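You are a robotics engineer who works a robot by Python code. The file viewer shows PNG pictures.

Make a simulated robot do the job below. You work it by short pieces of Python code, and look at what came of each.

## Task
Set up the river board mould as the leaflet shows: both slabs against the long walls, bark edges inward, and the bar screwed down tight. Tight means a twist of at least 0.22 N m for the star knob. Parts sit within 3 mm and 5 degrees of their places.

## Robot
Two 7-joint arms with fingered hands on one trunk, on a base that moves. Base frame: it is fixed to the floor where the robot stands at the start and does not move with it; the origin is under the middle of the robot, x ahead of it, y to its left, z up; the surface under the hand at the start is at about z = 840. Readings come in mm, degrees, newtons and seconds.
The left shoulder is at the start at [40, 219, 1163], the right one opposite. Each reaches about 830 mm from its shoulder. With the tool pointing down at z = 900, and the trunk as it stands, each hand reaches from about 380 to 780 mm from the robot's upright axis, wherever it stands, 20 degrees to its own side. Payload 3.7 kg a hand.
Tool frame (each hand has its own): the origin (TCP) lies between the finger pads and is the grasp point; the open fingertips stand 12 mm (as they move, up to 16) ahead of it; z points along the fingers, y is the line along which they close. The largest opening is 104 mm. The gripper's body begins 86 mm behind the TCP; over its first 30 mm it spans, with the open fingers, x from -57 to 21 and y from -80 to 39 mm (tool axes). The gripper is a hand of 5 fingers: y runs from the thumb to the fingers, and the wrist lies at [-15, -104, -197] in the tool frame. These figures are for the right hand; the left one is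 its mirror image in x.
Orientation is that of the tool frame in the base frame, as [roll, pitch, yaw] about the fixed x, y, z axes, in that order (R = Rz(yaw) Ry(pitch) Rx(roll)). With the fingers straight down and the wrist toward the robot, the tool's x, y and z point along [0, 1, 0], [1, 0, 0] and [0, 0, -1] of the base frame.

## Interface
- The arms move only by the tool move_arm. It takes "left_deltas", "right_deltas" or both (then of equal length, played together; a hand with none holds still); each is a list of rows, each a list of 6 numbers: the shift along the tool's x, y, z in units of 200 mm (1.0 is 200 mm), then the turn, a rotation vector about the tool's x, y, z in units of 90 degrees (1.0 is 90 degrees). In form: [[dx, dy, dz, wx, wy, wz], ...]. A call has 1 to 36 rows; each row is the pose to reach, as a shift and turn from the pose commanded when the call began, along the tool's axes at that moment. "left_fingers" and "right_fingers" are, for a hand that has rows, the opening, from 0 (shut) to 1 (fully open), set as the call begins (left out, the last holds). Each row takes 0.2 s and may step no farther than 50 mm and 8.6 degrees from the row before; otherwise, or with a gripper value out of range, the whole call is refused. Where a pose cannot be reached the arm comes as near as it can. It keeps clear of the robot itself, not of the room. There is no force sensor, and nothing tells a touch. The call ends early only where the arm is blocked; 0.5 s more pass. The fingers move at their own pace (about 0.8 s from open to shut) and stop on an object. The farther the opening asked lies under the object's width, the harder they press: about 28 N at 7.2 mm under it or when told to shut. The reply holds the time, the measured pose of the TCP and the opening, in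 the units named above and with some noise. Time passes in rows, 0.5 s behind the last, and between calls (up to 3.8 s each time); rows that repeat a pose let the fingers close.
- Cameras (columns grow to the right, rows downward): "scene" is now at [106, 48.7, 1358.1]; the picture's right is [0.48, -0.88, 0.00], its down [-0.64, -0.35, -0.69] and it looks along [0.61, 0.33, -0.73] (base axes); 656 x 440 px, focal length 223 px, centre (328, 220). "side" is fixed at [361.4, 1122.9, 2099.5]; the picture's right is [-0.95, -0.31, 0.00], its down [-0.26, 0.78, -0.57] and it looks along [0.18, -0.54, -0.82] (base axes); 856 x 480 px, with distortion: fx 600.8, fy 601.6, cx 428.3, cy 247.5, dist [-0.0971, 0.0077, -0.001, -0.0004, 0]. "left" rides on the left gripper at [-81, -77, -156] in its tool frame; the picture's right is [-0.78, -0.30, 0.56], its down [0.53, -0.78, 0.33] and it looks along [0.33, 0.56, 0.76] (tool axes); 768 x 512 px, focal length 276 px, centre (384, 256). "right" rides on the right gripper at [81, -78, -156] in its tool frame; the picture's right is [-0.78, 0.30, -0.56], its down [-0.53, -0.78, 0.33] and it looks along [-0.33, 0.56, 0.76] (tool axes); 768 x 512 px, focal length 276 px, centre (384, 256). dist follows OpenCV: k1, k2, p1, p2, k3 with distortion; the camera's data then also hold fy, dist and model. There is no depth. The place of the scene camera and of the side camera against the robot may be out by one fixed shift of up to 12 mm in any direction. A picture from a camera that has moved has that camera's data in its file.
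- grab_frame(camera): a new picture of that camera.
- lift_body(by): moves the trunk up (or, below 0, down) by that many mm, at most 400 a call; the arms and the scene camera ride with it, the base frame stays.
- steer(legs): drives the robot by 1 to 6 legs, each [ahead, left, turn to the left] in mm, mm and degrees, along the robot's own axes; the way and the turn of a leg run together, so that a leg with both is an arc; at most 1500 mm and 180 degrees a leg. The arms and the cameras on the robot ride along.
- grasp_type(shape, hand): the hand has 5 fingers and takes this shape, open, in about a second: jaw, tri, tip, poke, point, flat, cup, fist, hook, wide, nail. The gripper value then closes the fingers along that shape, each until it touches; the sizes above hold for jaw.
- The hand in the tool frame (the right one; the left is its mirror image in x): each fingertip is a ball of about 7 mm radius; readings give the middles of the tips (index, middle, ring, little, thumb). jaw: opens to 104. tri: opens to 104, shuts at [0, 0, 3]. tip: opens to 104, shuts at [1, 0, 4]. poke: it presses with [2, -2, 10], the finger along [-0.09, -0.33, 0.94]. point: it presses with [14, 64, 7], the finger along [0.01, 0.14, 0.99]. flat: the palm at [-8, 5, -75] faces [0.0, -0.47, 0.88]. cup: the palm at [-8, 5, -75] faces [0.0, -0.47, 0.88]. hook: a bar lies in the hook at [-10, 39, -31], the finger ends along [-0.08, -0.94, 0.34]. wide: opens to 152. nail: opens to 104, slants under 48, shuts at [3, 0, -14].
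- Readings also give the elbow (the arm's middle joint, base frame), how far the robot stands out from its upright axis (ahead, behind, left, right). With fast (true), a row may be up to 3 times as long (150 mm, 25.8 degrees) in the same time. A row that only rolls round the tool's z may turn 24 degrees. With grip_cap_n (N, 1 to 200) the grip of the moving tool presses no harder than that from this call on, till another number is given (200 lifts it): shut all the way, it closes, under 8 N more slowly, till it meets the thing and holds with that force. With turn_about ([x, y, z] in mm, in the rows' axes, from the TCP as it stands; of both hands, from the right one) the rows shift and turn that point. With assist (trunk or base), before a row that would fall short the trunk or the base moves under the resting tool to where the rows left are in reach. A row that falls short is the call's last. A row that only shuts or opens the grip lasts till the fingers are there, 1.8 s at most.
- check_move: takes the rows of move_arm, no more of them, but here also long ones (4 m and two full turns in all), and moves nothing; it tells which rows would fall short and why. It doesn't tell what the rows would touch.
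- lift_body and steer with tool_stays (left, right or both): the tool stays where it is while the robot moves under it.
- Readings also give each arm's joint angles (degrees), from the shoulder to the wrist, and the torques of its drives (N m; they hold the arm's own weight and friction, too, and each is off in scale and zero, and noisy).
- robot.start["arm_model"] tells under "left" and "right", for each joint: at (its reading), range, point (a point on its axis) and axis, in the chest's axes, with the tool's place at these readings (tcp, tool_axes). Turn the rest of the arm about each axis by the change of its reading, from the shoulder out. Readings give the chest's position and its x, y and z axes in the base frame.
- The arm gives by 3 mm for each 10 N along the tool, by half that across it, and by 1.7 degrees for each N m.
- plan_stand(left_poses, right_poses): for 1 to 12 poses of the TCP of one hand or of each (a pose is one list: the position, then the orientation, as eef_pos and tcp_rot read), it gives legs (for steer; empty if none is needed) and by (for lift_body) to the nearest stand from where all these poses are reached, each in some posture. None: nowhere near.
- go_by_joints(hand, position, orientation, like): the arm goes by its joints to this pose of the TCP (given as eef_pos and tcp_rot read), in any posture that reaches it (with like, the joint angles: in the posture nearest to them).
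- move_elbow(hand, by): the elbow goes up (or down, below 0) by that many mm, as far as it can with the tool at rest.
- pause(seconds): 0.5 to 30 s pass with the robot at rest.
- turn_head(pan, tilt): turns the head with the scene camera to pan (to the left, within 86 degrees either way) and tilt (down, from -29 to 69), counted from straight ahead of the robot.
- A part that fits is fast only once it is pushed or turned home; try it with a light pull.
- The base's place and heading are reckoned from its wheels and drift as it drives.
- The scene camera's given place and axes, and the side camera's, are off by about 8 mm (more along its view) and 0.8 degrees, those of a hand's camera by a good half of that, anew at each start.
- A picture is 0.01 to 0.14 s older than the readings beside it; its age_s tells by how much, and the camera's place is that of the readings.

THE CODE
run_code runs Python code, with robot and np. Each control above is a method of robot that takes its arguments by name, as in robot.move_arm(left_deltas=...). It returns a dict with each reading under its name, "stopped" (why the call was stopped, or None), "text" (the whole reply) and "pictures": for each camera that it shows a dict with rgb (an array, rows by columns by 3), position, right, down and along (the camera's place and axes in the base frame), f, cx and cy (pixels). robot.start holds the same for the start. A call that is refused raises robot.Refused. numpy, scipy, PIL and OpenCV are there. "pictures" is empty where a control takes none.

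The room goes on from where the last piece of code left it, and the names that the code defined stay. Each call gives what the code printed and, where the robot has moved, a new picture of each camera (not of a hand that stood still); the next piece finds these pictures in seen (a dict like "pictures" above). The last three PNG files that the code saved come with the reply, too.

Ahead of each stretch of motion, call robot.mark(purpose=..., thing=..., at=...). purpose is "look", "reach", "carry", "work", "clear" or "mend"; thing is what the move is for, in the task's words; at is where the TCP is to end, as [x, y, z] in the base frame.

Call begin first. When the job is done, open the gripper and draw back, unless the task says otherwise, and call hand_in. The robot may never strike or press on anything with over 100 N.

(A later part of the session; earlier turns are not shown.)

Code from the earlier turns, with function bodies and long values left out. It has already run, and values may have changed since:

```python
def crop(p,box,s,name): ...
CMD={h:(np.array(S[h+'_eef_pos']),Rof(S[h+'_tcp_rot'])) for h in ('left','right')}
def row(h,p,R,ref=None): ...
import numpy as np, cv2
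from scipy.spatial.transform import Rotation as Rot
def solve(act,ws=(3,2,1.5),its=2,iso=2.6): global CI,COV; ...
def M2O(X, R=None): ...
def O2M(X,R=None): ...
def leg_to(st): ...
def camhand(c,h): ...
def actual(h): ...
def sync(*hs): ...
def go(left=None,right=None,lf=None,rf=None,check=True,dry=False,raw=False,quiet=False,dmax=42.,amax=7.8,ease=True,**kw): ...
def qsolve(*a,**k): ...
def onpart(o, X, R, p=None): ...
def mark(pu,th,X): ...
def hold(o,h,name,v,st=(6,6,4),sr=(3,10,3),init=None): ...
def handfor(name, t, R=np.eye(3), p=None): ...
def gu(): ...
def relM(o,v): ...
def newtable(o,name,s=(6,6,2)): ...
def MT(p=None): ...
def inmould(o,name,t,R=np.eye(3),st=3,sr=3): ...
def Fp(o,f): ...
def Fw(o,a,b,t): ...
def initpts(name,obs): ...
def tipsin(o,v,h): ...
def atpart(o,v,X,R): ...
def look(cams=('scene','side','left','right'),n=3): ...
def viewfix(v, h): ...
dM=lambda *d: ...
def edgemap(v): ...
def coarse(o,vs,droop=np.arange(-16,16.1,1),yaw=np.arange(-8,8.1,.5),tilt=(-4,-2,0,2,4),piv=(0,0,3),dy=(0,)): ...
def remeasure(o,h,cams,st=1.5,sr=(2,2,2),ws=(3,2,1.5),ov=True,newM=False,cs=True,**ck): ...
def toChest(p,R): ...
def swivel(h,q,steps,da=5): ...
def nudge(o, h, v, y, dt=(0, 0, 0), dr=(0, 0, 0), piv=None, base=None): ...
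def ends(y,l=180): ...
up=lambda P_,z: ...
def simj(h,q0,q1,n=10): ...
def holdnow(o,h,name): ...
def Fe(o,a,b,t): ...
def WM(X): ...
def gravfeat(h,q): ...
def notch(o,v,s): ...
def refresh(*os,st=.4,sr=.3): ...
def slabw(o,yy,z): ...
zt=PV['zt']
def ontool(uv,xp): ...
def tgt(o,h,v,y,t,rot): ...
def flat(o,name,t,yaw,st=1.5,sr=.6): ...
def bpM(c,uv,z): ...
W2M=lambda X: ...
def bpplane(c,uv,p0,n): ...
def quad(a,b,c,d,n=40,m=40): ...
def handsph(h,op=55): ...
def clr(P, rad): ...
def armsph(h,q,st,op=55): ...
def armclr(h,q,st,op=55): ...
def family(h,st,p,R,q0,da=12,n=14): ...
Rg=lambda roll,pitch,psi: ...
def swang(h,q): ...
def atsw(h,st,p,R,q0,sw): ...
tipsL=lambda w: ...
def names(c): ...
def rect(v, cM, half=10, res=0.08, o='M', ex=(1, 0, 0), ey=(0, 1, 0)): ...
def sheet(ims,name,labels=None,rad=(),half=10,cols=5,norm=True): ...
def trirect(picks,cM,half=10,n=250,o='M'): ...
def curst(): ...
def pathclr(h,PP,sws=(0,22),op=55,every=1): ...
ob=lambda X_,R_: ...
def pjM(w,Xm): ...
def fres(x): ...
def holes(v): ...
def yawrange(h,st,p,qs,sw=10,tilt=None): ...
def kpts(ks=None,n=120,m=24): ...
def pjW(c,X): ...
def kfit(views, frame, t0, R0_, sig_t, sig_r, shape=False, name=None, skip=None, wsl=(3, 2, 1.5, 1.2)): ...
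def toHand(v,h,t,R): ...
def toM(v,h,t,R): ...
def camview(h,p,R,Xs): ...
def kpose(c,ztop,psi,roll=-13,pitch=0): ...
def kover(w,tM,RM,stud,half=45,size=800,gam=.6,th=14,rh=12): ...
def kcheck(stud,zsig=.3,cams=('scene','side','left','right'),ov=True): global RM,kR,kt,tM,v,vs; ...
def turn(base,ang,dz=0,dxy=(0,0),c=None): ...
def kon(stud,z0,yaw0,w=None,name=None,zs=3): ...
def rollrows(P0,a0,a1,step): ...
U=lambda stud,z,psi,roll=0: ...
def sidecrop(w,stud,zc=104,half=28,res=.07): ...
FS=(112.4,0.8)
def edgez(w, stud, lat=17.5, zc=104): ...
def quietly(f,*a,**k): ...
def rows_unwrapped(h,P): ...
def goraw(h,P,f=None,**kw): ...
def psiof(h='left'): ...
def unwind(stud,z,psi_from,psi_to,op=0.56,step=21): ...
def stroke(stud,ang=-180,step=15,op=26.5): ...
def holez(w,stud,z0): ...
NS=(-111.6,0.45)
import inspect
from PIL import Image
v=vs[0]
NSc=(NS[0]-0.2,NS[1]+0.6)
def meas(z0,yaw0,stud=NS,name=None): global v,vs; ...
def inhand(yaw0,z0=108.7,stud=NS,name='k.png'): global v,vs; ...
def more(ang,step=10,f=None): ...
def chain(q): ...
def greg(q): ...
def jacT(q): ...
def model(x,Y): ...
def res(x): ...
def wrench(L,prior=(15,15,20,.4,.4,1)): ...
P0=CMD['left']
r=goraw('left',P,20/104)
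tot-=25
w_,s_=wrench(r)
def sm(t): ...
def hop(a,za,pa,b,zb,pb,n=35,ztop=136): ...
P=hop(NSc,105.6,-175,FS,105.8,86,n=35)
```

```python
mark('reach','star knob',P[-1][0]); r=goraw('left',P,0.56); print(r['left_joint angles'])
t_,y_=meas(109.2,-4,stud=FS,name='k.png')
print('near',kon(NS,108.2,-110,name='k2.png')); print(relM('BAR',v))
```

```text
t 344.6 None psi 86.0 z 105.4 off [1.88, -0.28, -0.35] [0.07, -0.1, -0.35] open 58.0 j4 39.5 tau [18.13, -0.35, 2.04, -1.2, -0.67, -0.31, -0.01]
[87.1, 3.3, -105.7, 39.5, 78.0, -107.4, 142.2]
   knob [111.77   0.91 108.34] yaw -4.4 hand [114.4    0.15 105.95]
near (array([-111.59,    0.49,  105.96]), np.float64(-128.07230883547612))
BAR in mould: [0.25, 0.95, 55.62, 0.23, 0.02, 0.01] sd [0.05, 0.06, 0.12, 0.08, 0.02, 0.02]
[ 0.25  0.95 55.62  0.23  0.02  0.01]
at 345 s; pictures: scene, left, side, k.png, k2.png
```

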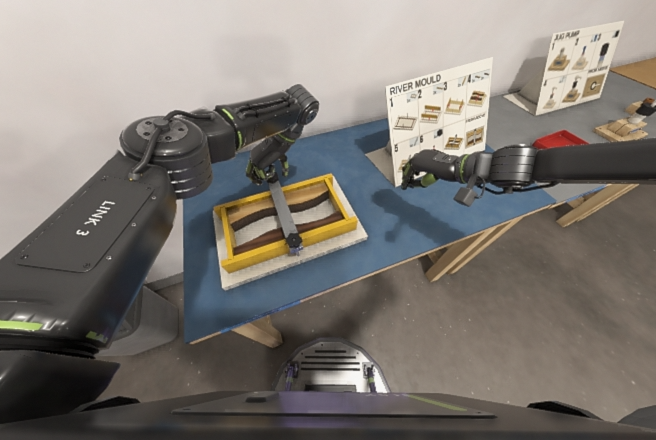

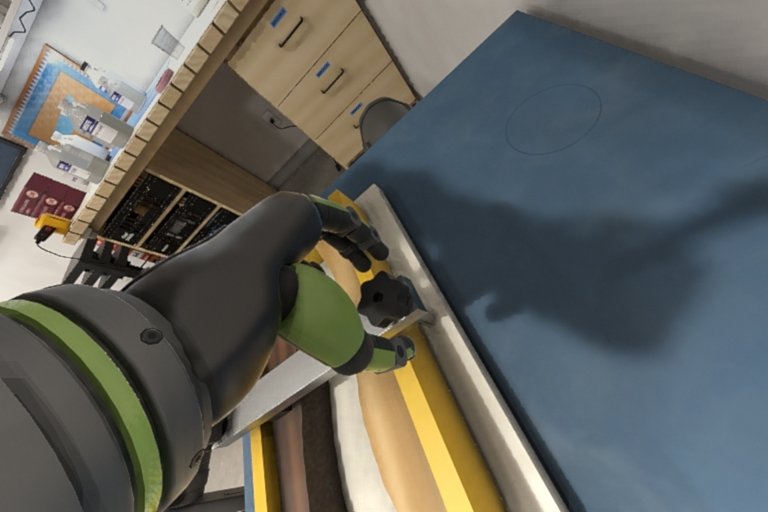

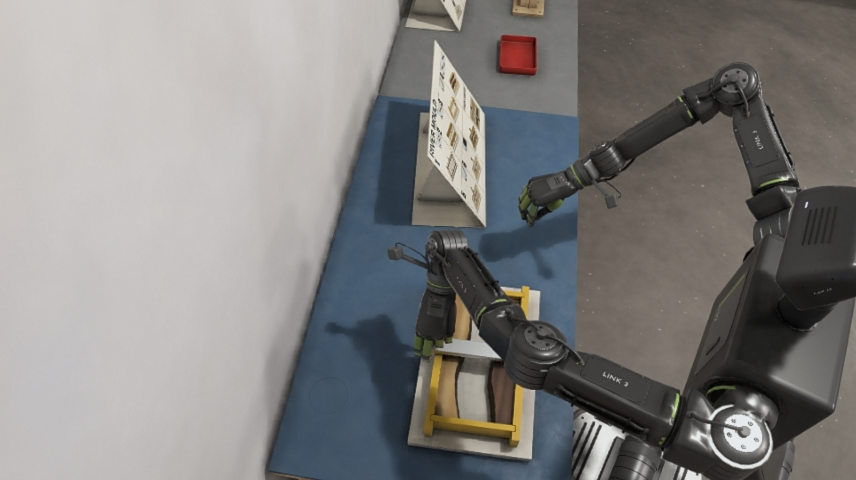

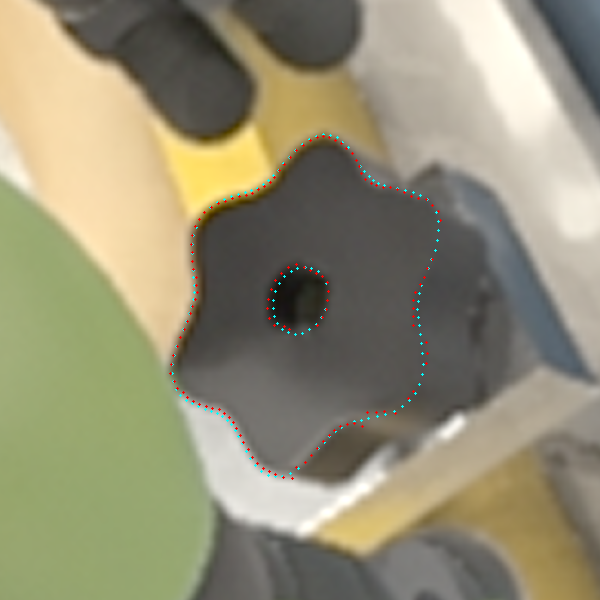

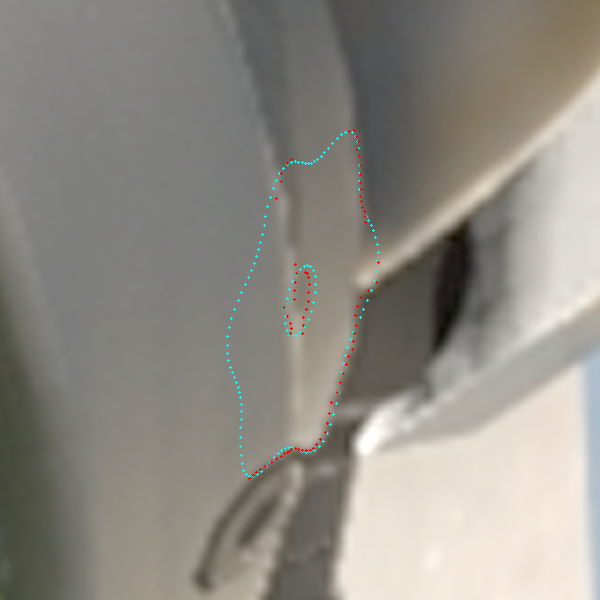

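```python
P0=U((FS[0]-1.0,FS[1]+0.2),105.6,86); P=[P0,P0]+rollrows(P0,0,-80,13); mark('work','star knob',P[-1][0]); r=goraw('left',P,20/104); print(r['left_fingertips'][:2],r['left_fingertips'][4],r['left_joint angles']); tot=-80
o=inhand(-4-75,z0=108.6,stud=FS); w_,s_=wrench(r); print(np.round(w_,2),np.round(s_,2))
```

```text
t 346.9 None psi 6.0 z 105.1 off [0.52, -1.32, -0.53] [0.24, -0.35, -0.07] open 25.3 j4 90.7 tau [15.4, 1.22, 3.51, -0.09, -0.56, -0.55, -0.23]
[[-9.3, 20.1, 4.5], [9.2, 20.2, 4.1]] [-3.7, -21.8, 2.8] [97.6, 28.8, -116.4, 90.7, 56.6, -70.4, 101.9]
   knob [112.63   0.76 108.86] yaw -64.3 hand [111.76  -0.72 106.29] psi 5.8 knob-hand 49.8
[ 6.33 -3.84 -2.34 -0.2  -0.37  0.27] [1.25 0.74 0.56 0.15 0.24 0.13]
at 347 s; pictures: scene, left, side, k.png
```

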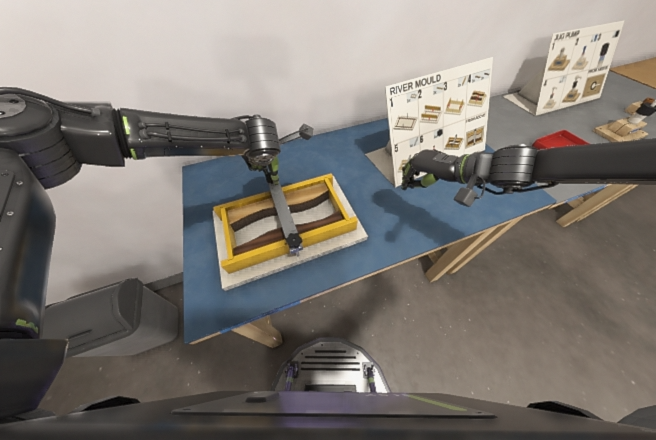

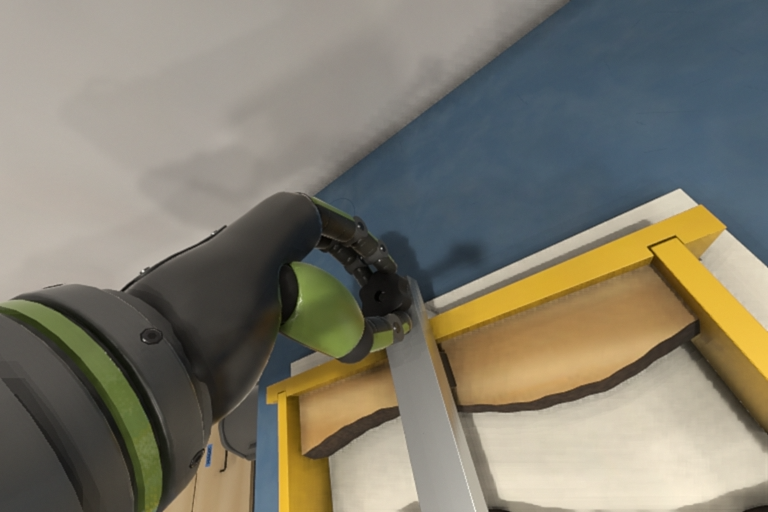

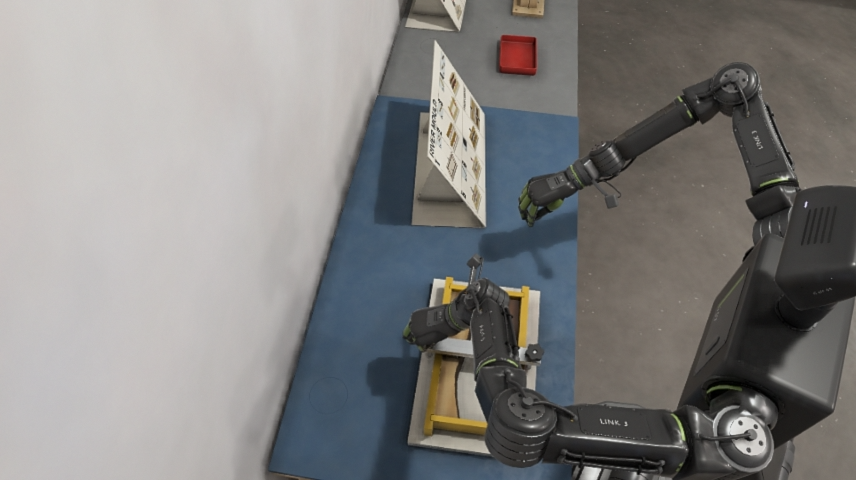

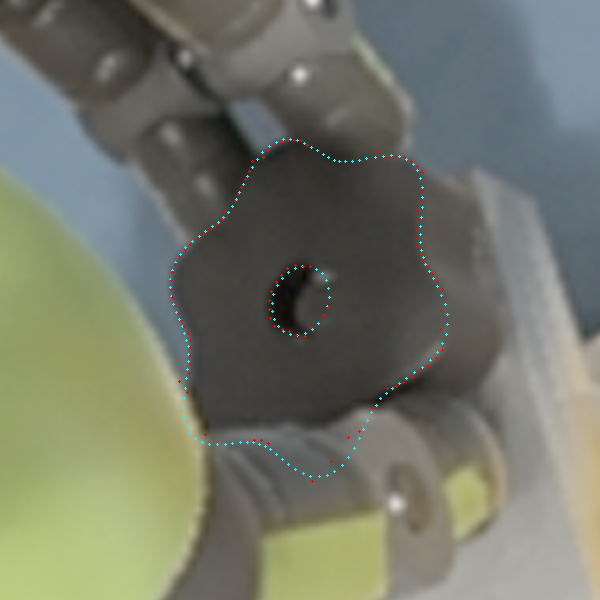

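```python
r=more(-30,step=9); tot-=30; o=inhand(-64-22,z0=108.6,stud=FS); w_,s_=wrench(r); print(np.round(w_,2),np.round(s_,2))
```

```text
t 348.3 None psi -24.0 z 105.7 off [-0.53, -0.98, 0.06] [-0.21, -0.36, 0.12] open 25.3 j4 94.2 tau [15.2, 1.24, 3.8, -1.56, -0.99, -0.28, -0.33]
   tips [[-10.2, 19.3, 3.4], [9.2, 20.2, 4.1]] [-2.1, -20.8, 3.4] q [99.3, 36.9, -118.6, 94.2, 56.4, -48.7, 74.3]
   knob [112.52  -0.02 108.89] yaw -95.4 hand [110.52  -1.32 106.06] psi -24.0 knob-hand 48.6
[ 4.67 -1.87 -1.47  0.06 -0.1   0.28] [0.94 1.17 0.62 0.21 0.18 0.1 ]
at 348 s; pictures: scene, left, side, k.png
```

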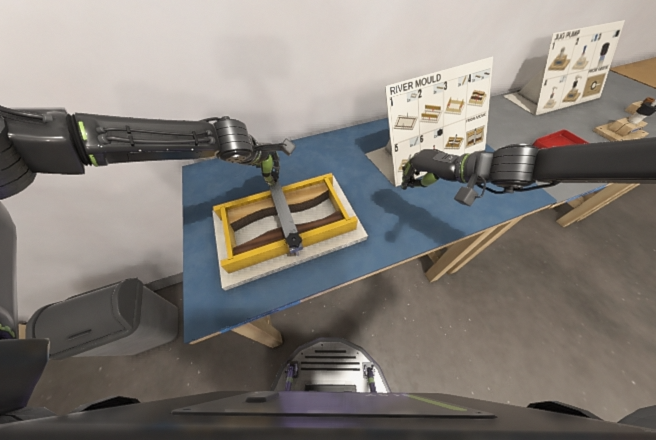

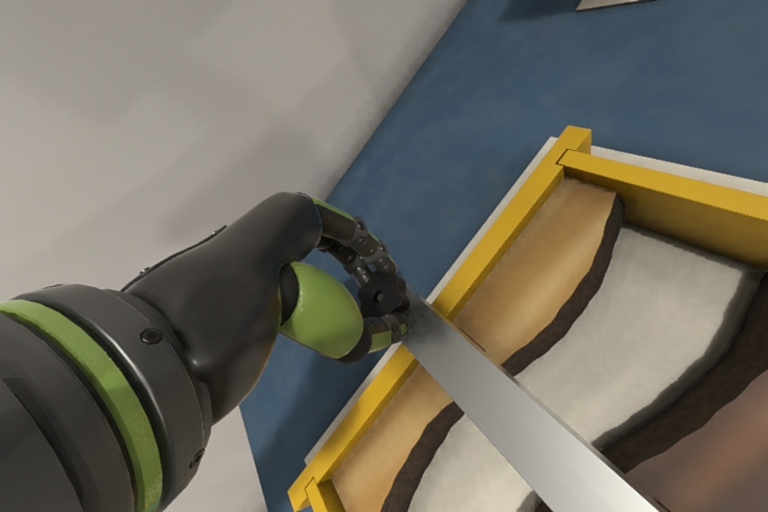

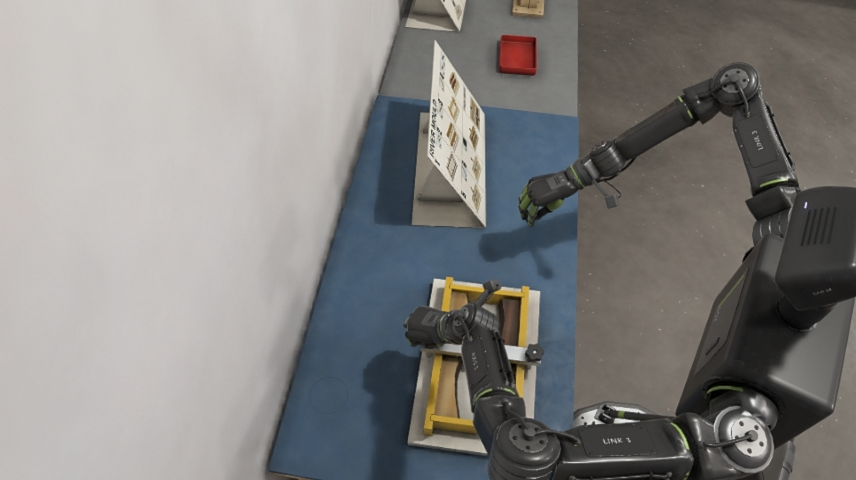

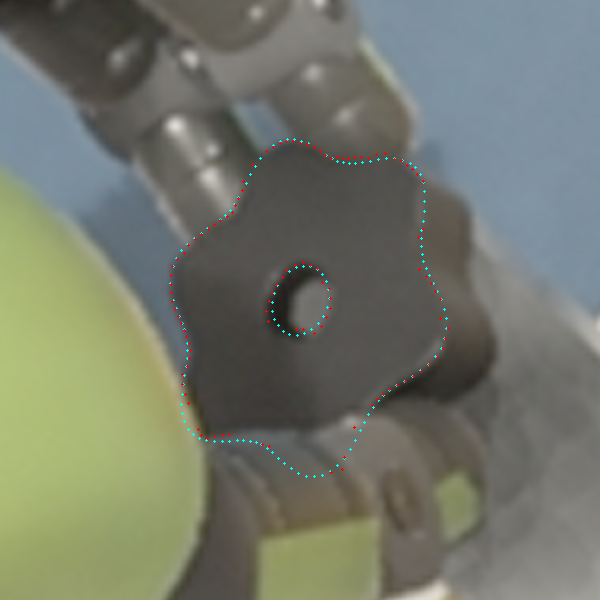

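```python
r=more(-30,step=9); tot-=30; o=inhand(-95-22,z0=108.6,stud=FS); w_,s_=wrench(r); print(np.round(w_,2),np.round(s_,2))
```

```text
t 349.7 None psi -54.0 z 105.5 off [-1.89, -1.4, -0.12] [-0.2, -0.44, 0.46] open 25.6 j4 88.0 tau [15.57, 0.84, 4.47, -2.5, -1.07, 0.42, -0.41]
   tips [[-10.2, 19.3, 3.4], [9.1, 21.4, 4.1]] [-2.1, -20.8, 3.4] q [99.8, 40.2, -120.3, 88.0, 83.8, -30.4, 22.9]
   knob [112.41  -0.16 108.56] yaw -121.6 hand [109.9   -0.42 105.76] psi -53.6 knob-hand 52.0
[ 4.15 -0.48 -0.48  0.02  0.04  0.31] [0.65 1.41 0.62 0.24 0.17 0.12]
at 350 s; pictures: scene, left, side, k.png
```

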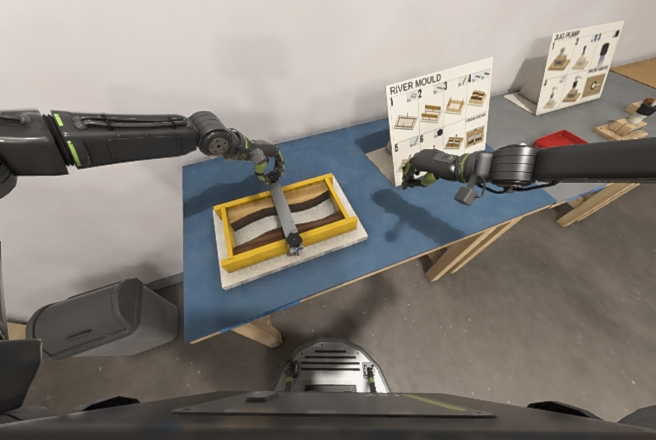

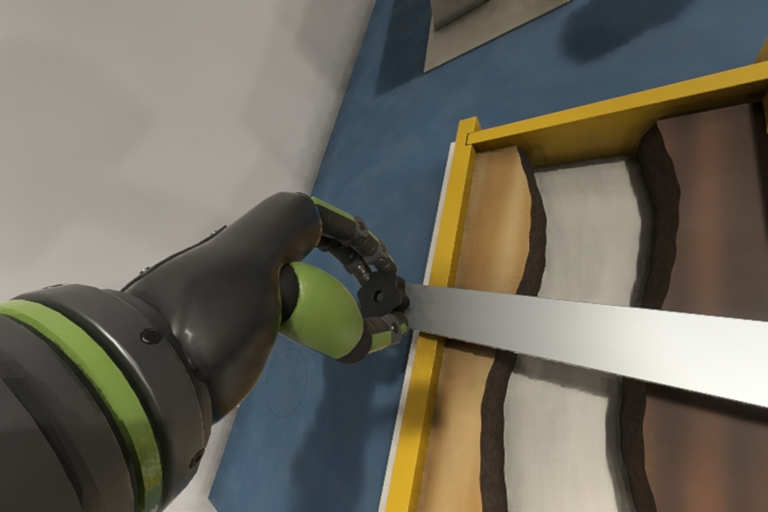

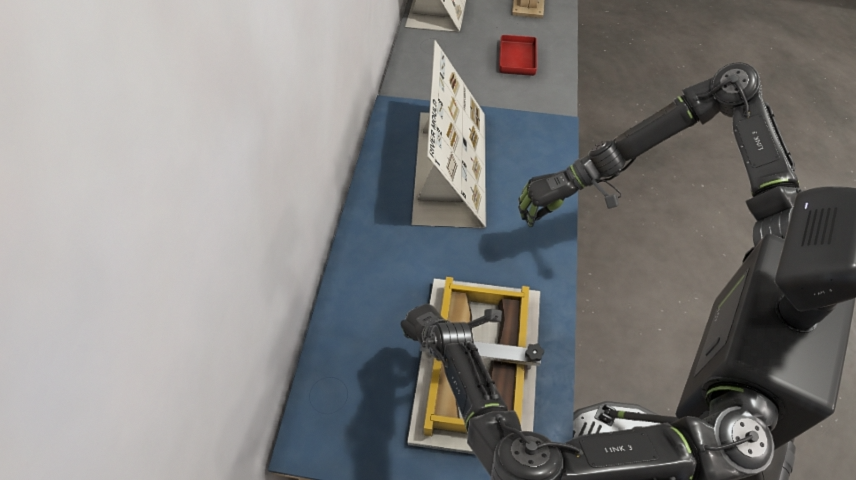

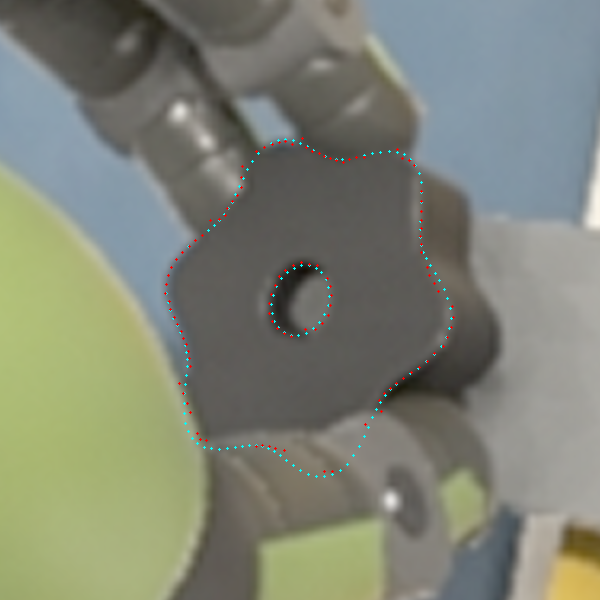

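```python
r=more(-30,step=9); tot-=30; o=inhand(-121-20,z0=108.4,stud=FS); w_,s_=wrench(r); print(np.round(w_,2),np.round(s_,2)); print(wrench(r,(15,15,20,.3,.05,1)))
```

```text
t 351.0 None psi -84.0 z 105.9 off [-0.45, -1.56, 0.28] [-0.13, -0.42, 1.01] open 25.7 j4 73.6 tau [17.11, 1.03, 5.05, -0.36, -0.37, 0.29, -0.44]
   tips [[-10.2, 19.3, 3.4], [9.8, 19.7, 3.8]] [-7.5, -21.4, 2.4] q [88.2, 40.1, -103.0, 73.6, 115.9, -44.2, -40.1]
   knob [112.21  -0.24 108.37] yaw -135.8 hand [110.92   0.57 105.83] psi -83.0 knob-hand 7.2
[-0.34 -3.41 -2.93  0.24  0.42  0.25] [1.1  1.19 0.5  0.21 0.23 0.14]
(array([ 1.51, -2.27, -2.41,  0.38,  0.02,  0.49]), array([0.32, 0.83, 0.4 , 0.17, 0.05, 0.05]))
at 351 s; pictures: scene, left, side, k.png
```

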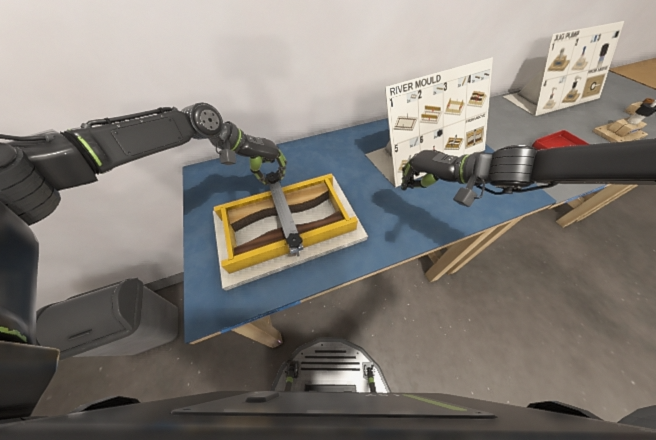

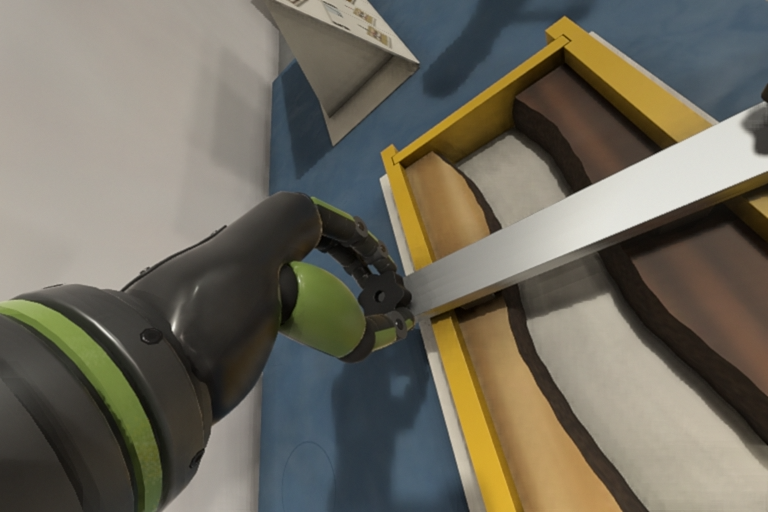

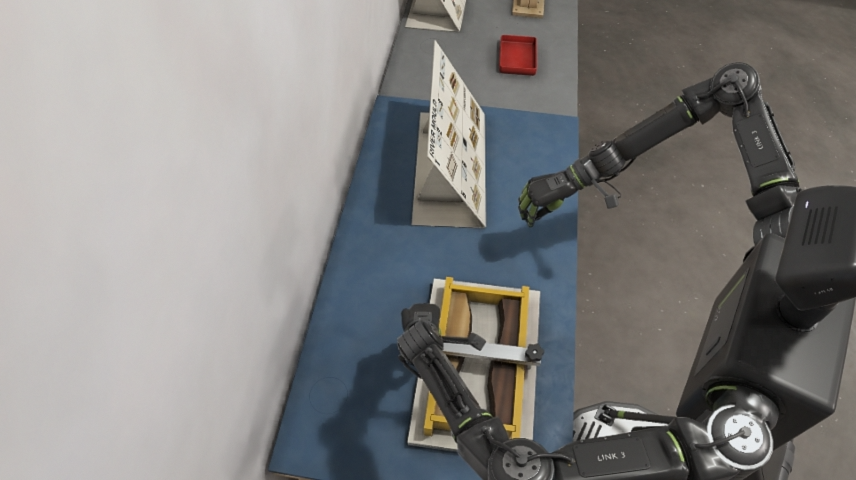

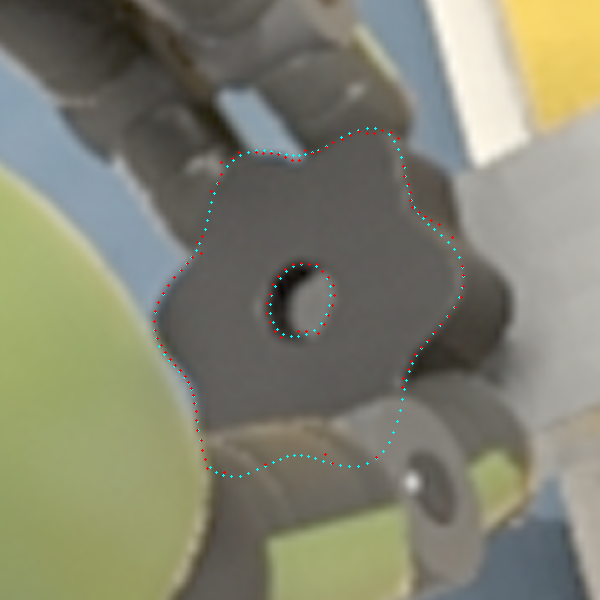

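```python
pR,RR=O2M(*CMD['right']); print(pR-[0,0,zt],RR.round(2))
n=18; PL=[];PR=[]
a=np.array([FS[0]-1,FS[1]+.2]); b=np.array([-130,110])
for i in range(n):
    t=i/(n-1); s=sm((t-.22)/.78); z=105.6+50*sm((t-.06)/.3)+115*sm((t-.25)/.75)
    PL.append(U(a+(b-a)*s,z,-84+60*sm((t-.1)/.9)))
    PR.append(M2O(pR+np.array([-110,-10,90])*sm((t-.05)/.9),RR))
go(left=PL,right=PR,raw=True,dry=True)
print([round(float(np.linalg.norm(PL[i+1][0]-PL[i][0]))) for i in range(n-1)])
pathclr('left',PL[::4]+[PL[-1]],op=80); pathclr('right',PR[::6]+[PR[-1]],op=104)
```

```text
[ -84.77 -315.42  135.  ] [[-0.37  0.89  0.27]
 [ 0.93  0.36  0.11]
 [ 0.    0.29 -0.96]]
18 rows: left hand would fall short: row 15, 16, 17, 18 (row 15: joint 4 at its end (1 is at the shoulder); short by 4.0 mm and 1.0 degrees; the last pose is in reach with the trunk moved by -100.0 mm; with assist the robot looks for a place from which the rows are in reach)
right hand would fall short: row 4, 5, 6, 7, 8, 9, 10, 11, 12, 13, 14, 15, 16, 17, 18 (row 4: joint 3 at its end (1 is at the shoulder); short by 3.0 mm and 0.0 degrees; another posture of the arm reaches the last pose; with assist the robot looks for a place from which the rows are in reach)
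[0, 5, 12, 15, 15, 18, 21, 26, 30, 32, 33, 32, 30, 26, 20, 13, 5]
[111.   1. 106.]   leaf 309 finger wall 240  leaf 309 finger wall 240 [ 80.  40. -89.  72. 107. -52. -40.]
[111.   1. 137.]   leaf 308 finger wall 237  leaf 308 finger wall 237 [ 83.  42. -89.  75. 105. -53. -32.]
[ 53.  28. 180.]   leaf 342 finger wall 282  leaf 342 finger wall 282 [ 88.  54. -90. 103.  82. -53.  12.]
[-53.  75. 231.]   leaf 426 finger wall 382  leaf 426 finger wall 382 [ 99.  64. -90. 135.  68. -71.  58.]
[-126.  108.  269.]  none none [ 99.  64. -90. 135.  68. -71.  58.]
[-130.  110.  271.]  none none [ 99.  64. -90. 135.  68. -71.  58.]
[ -85. -315.  135.]  none none [ 118.   52. -147.  106. -134.   -2. -128.]
[-114. -318.  159.]  none none [ 118.   52. -147.  106. -134.   -2. -128.]
[-175. -324.  209.]  none none [ 118.   52. -147.  106. -134.   -2. -128.]
[-195. -325.  225.]  none none [ 118.   52. -147.  106. -134.   -2. -128.]
at 351 s; pictures: scene, side
```

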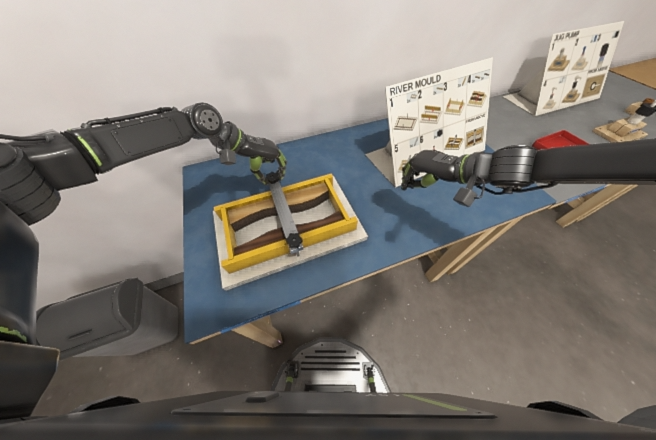

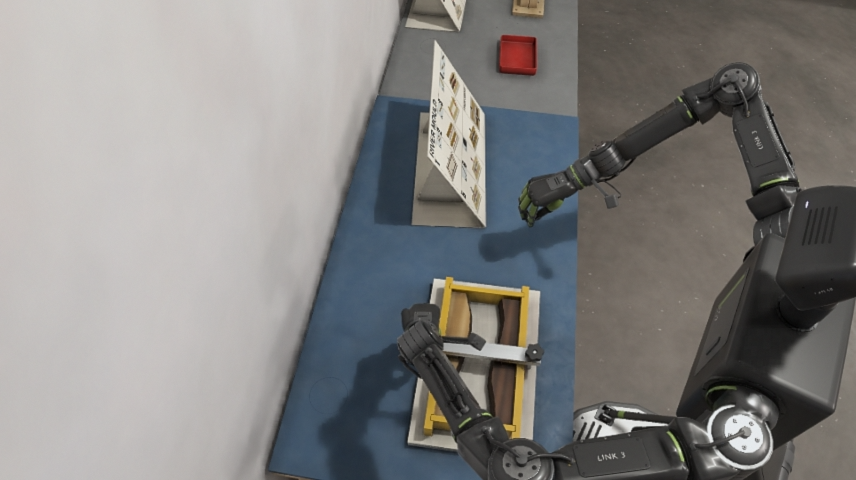

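```python
print(Rg(17,0,22).round(2))
from scipy.spatial.transform import Slerp
def plan(b,zl,psi,roll,dR,Rend,n=18):
    PL=[];PR=[]; sl=Slerp([0,1],Rot.from_matrix([RR,Rend]))
    for i in range(n):
        t=i/(n-1); s=sm((t-.22)/.78); z=105.6+50*sm((t-.06)/.3)+(zl-155.6)*sm((t-.25)/.75)
        PL.append(U(a+(np.array(b)-a)*s,z,-84+(psi+84)*sm((t-.1)/.9),roll*s))
        k=float(sm((t-.05)/.9)); PR.append(M2O(pR+np.array(dR)*k,sl(k).as_matrix()))
    return PL,PR
for args in (((-20,130),260,-24,0,(-70,-20,60),Rg(40,0,22)),((-30,130),260,-24,15,(-70,-20,60),Rg(50,0,30)),((-20,130),260,-24,10,(-60,-30,40),Rg(35,0,0))):
    PL,PR=plan(*args); go(left=PL,right=PR,raw=True,dry=True)
```

```text
[[-0.36  0.93  0.11]
 [ 0.89  0.37 -0.27]
 [-0.29  0.   -0.96]]
18 rows: every row is in reach
18 rows: every row is in reach
18 rows: every row is in reach
at 351 s; pictures: scene, side
```

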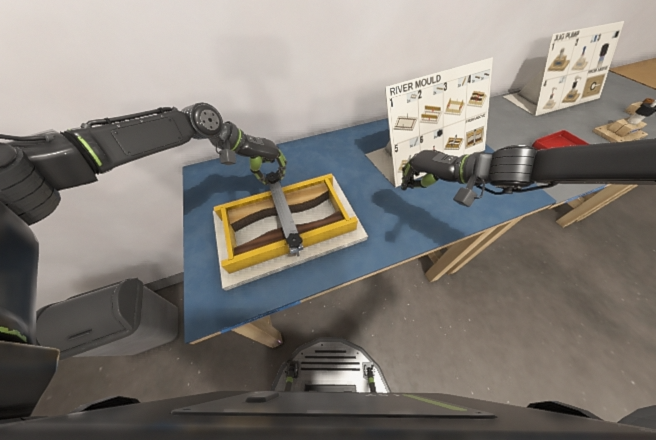

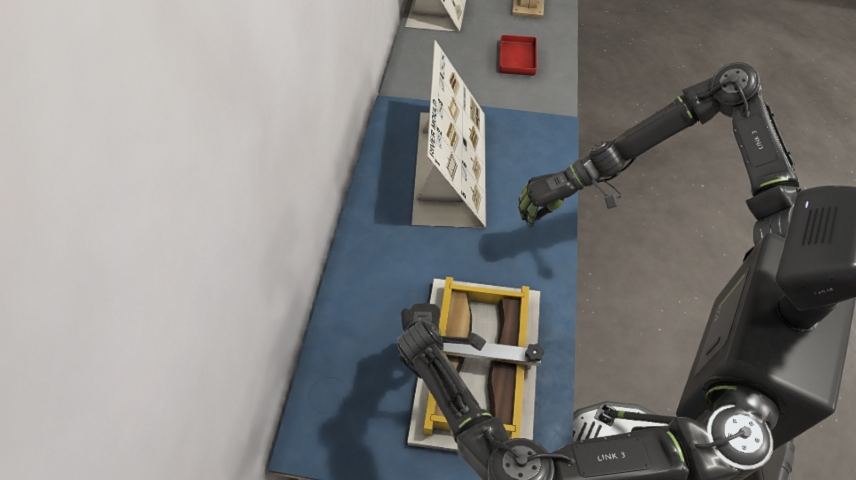

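```python
sg=1 if np.abs(Rg(0,17,22)-RR).max()<.05 else -1; print(sg,np.abs(Rg(0,17*sg,22)-RR).max())
PL,PR=plan((-20,130),260,-24,0,(-60,-15,50),Rg(0,35*sg,22))
try: 
    t=robot.check_move(right_deltas=[[float(z) for z in row('right',p,R)] for p,R in PR])['text']; assert 'fall short' not in t
except AssertionError:
    print('fallback'); PL,PR=plan((-20,130),260,-24,0,(-70,-20,60),Rg(40,0,22))
mark('clear','star knob',PL[-1][0]); r=go(left=PL,right=PR,lf=0.9,rf=0.9,raw=True)
vs=look(); quietly(solve,vs,ws=(5,3,2,1.5)); v=vs[2]
for o_ in ('A','B','E1','E2','O','W','BAR'): relM(o_,v)
print('far',kon(FS,108.5,-136,name='k.png')); print('near',kon(NS,108.3,-110,name='k2.png'))
```

```text
-1 0.00010437364577886576
t 356.4 stopped None
left 18 rows; at M [ -21.1   129.31 1102.18] off cmd (M axes) [-1.1, -0.69, 0.25] [0.04, -0.03, -0.11] open 93.8 q [128.3, 67.9, -116.6, 132.5, 73.1, -70.1, 65.4] tau [7.87, -5.05, 3.91, -1.73, -0.98, 0.43, 0.05]
right 18 rows; at M [-145.15 -331.37 1026.  ] off cmd (M axes) [-0.38, -0.96, -0.93] [0.01, 0.1, -0.06] open 94.2 q [119.2, 78.5, -142.9, 116.9, -142.9, -8.8, -135.7] tau [10.26, -5.74, 6.63, 0.7, -0.08, -0.63, 0.1]
A in mould: [-88.32, 0.38, 13.79, 0.02, -0.22, 0.02] sd [0.05, 0.02, 0.05, 0.01, 0.05, 0.01]
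B in mould: [88.85, 0.46, 13.79, 0.04, -0.39, 0.02] sd [0.06, 0.03, 0.05, 0.01, 0.06, 0.01]
E1 in mould: [0.09, 156.5, 14.1, 0.07, 0.05, 0.08] sd [0.08, 0.07, 0.08, 0.07, 0.06, 0.03]
E2 in mould: [-0.34, -155.41, 13.9, 0.66, 0.03, 0.09] sd [0.07, 0.17, 0.06, 0.17, 0.03, 0.02]
O in mould: [80.7, -0.75, 21.64, 0.01, -0.04, -0.04] sd [0.04, 0.04, 0.05, 0.01, 0.04, 0.02]
W in mould: [-79.75, 1.37, 20.75, 0.0, -1.15, 0.07] sd [0.06, 0.05, 0.07, 0.01, 0.08, 0.02]
BAR in mould: [0.26, 0.87, 55.58, 0.24, -0.0, -0.01] sd [0.05, 0.05, 0.12, 0.07, 0.02, 0.02]
far (array([112.3 ,   0.48, 104.74]), np.float64(-133.60981982495713))
near (array([-111.61,   -0.12,  106.94]), np.float64(-108.19468396216617))
at 356 s; pictures: scene, right, left, side, k.png, k2.png
```

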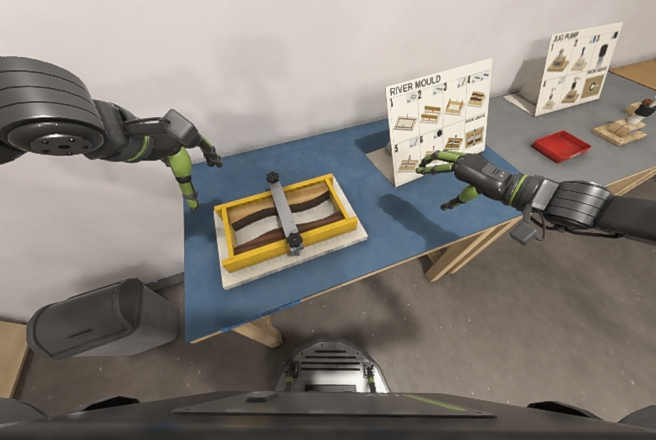

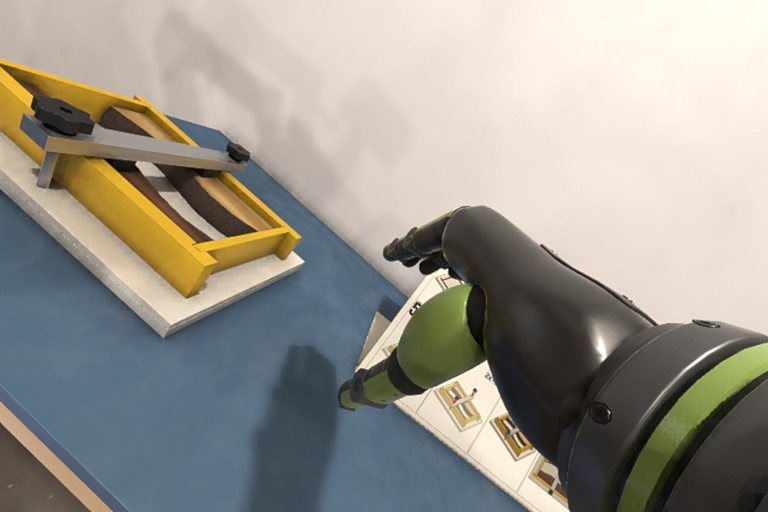

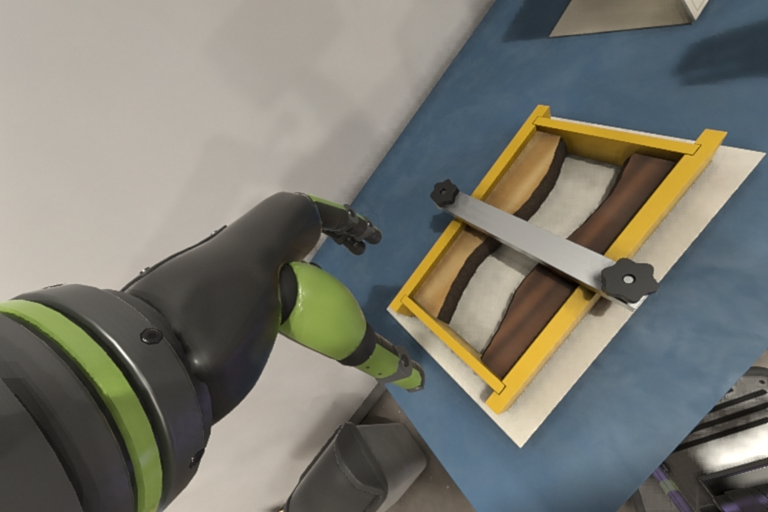

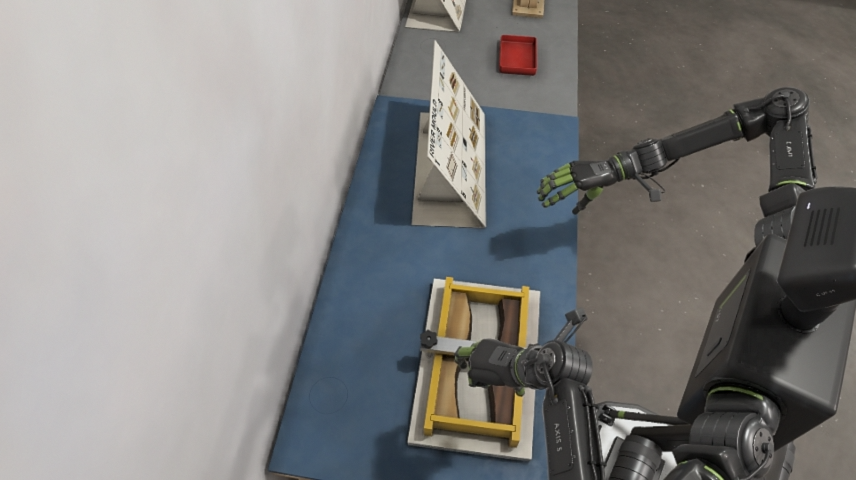

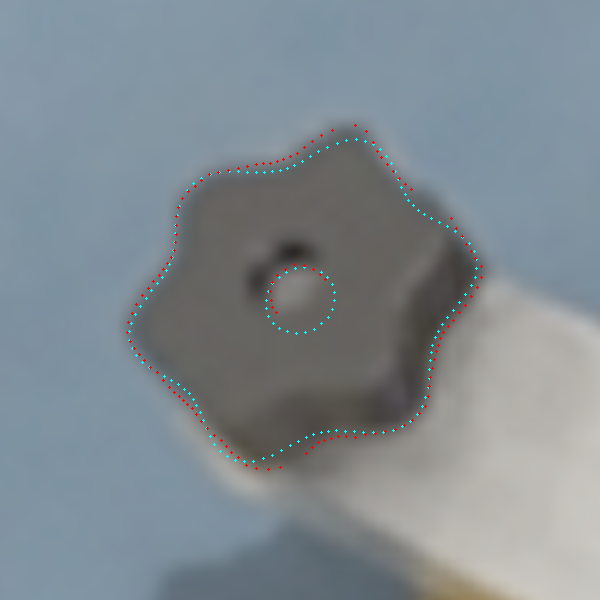

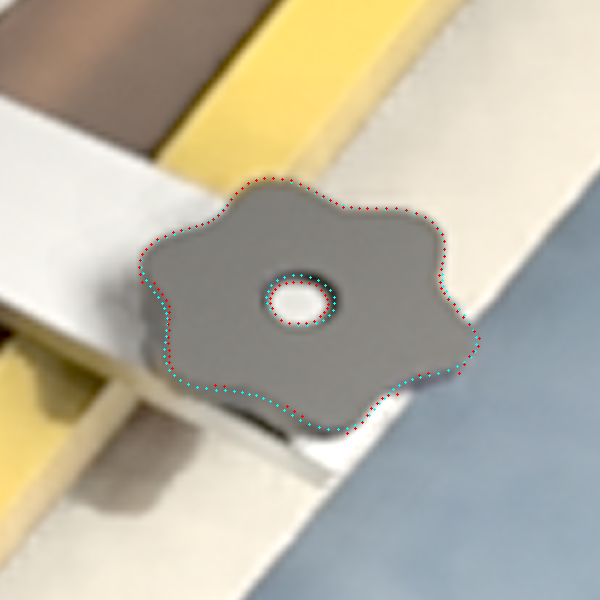

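```python
crop(vs[2]['c']['rgb'].astype(np.uint8),(380,90,768,460),3,'f1.png')
im=(255*np.clip(np.asarray(vs[3]['c']['rgb'],float)/230,0,1)**.7).astype(np.uint8); crop(im,(0,50,320,345),3.6,'f2.png')
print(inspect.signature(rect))
a1=rect(vs[2],(0,0,55.6),210,.4,ex=(1,0,0),ey=(0,1,0)); Image.fromarray(np.clip(a1,0,255).astype(np.uint8)).save('f3.png')
```

```text
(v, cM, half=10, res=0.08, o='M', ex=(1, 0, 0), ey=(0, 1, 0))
at 356 s; pictures: f1.png, f2.png, f3.png
```

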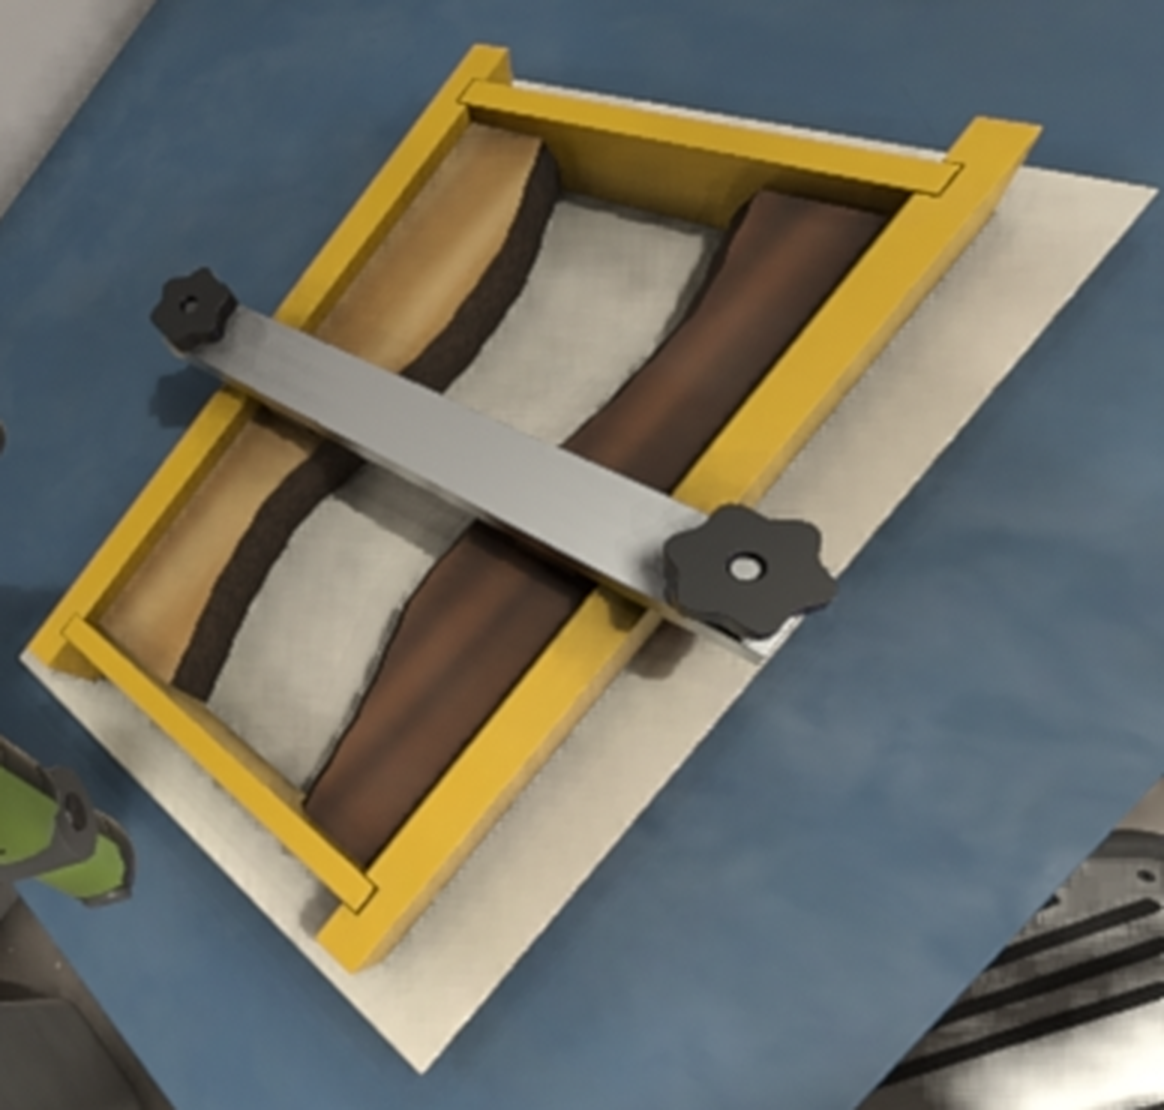

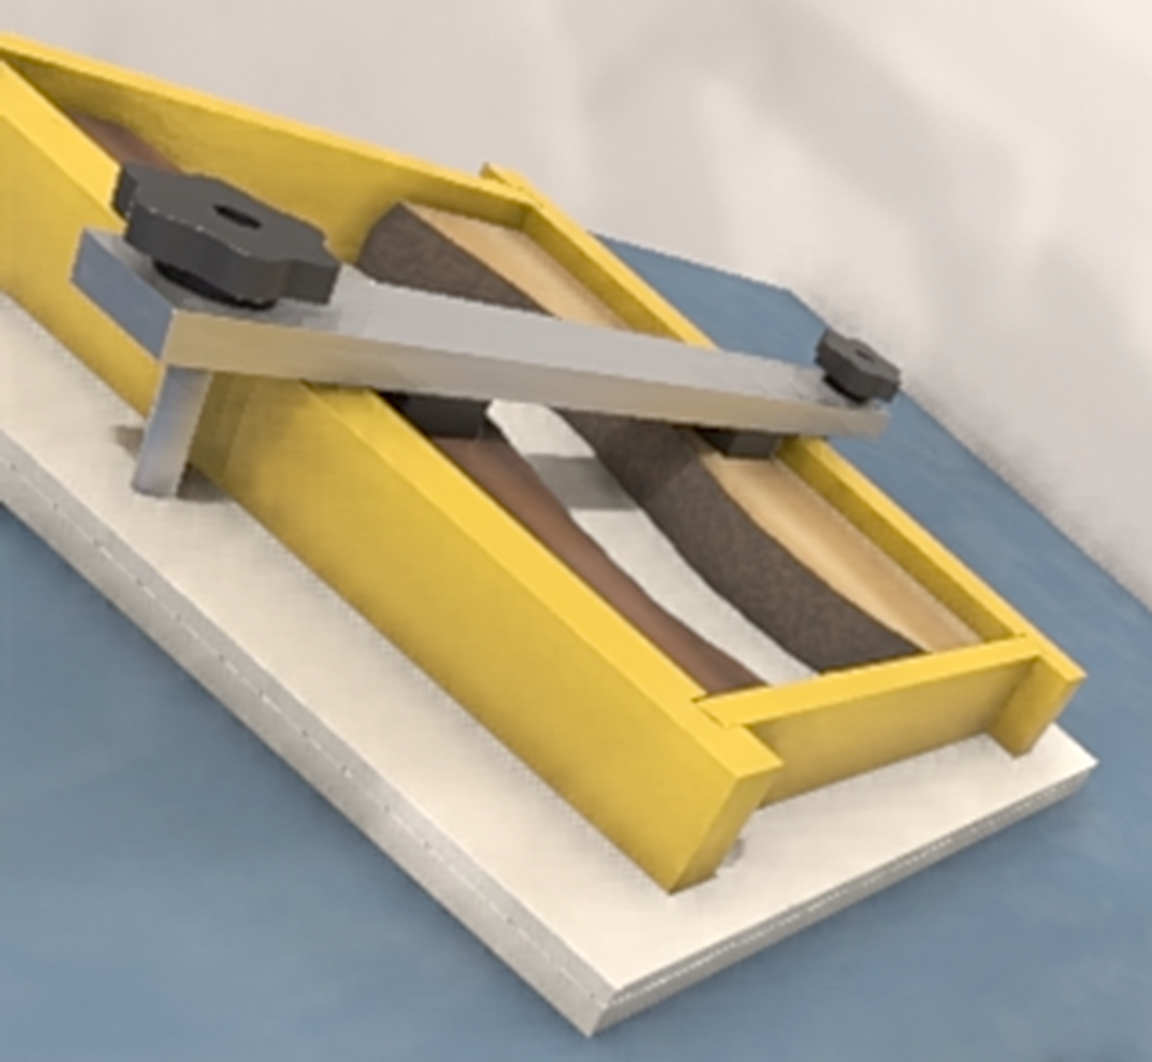

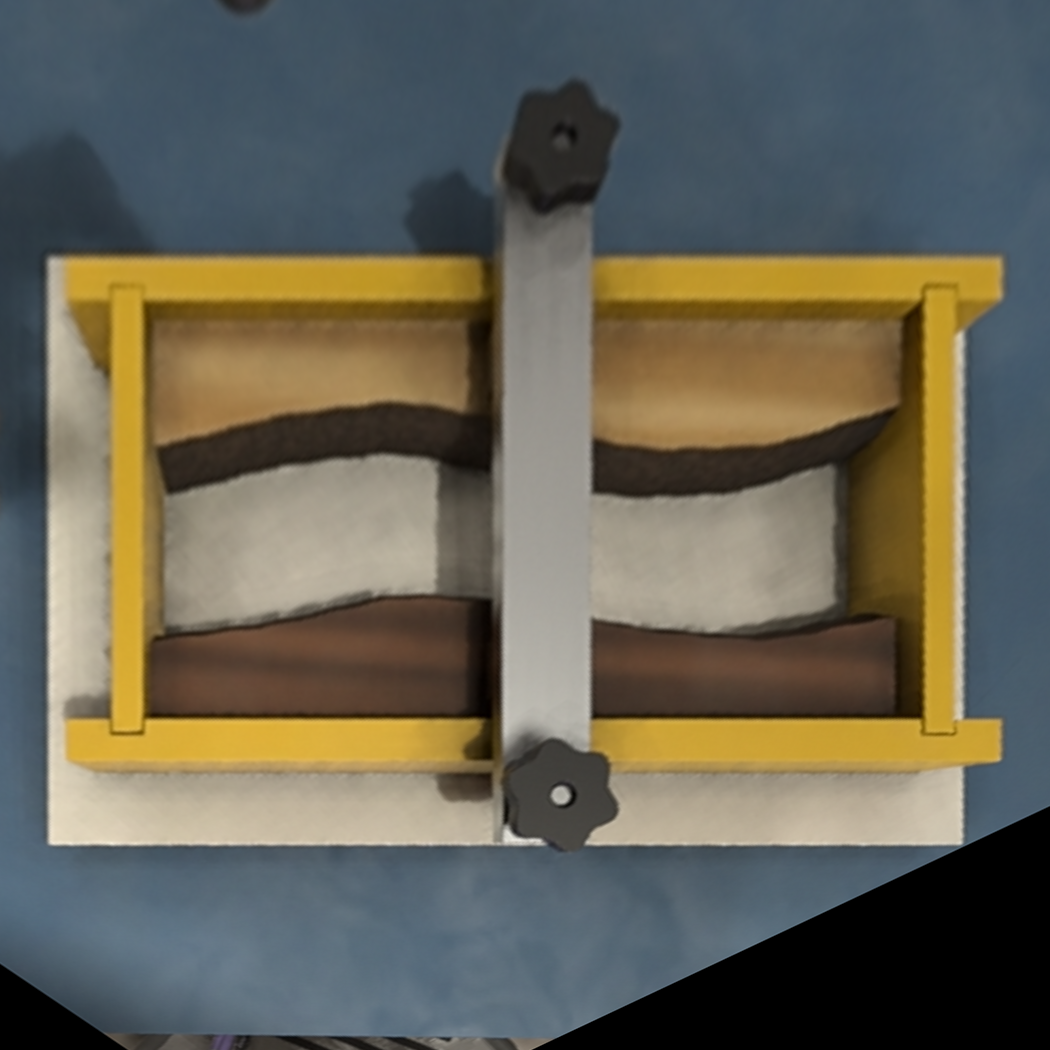

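Request:
hand_in()

```text
Handed in.
```

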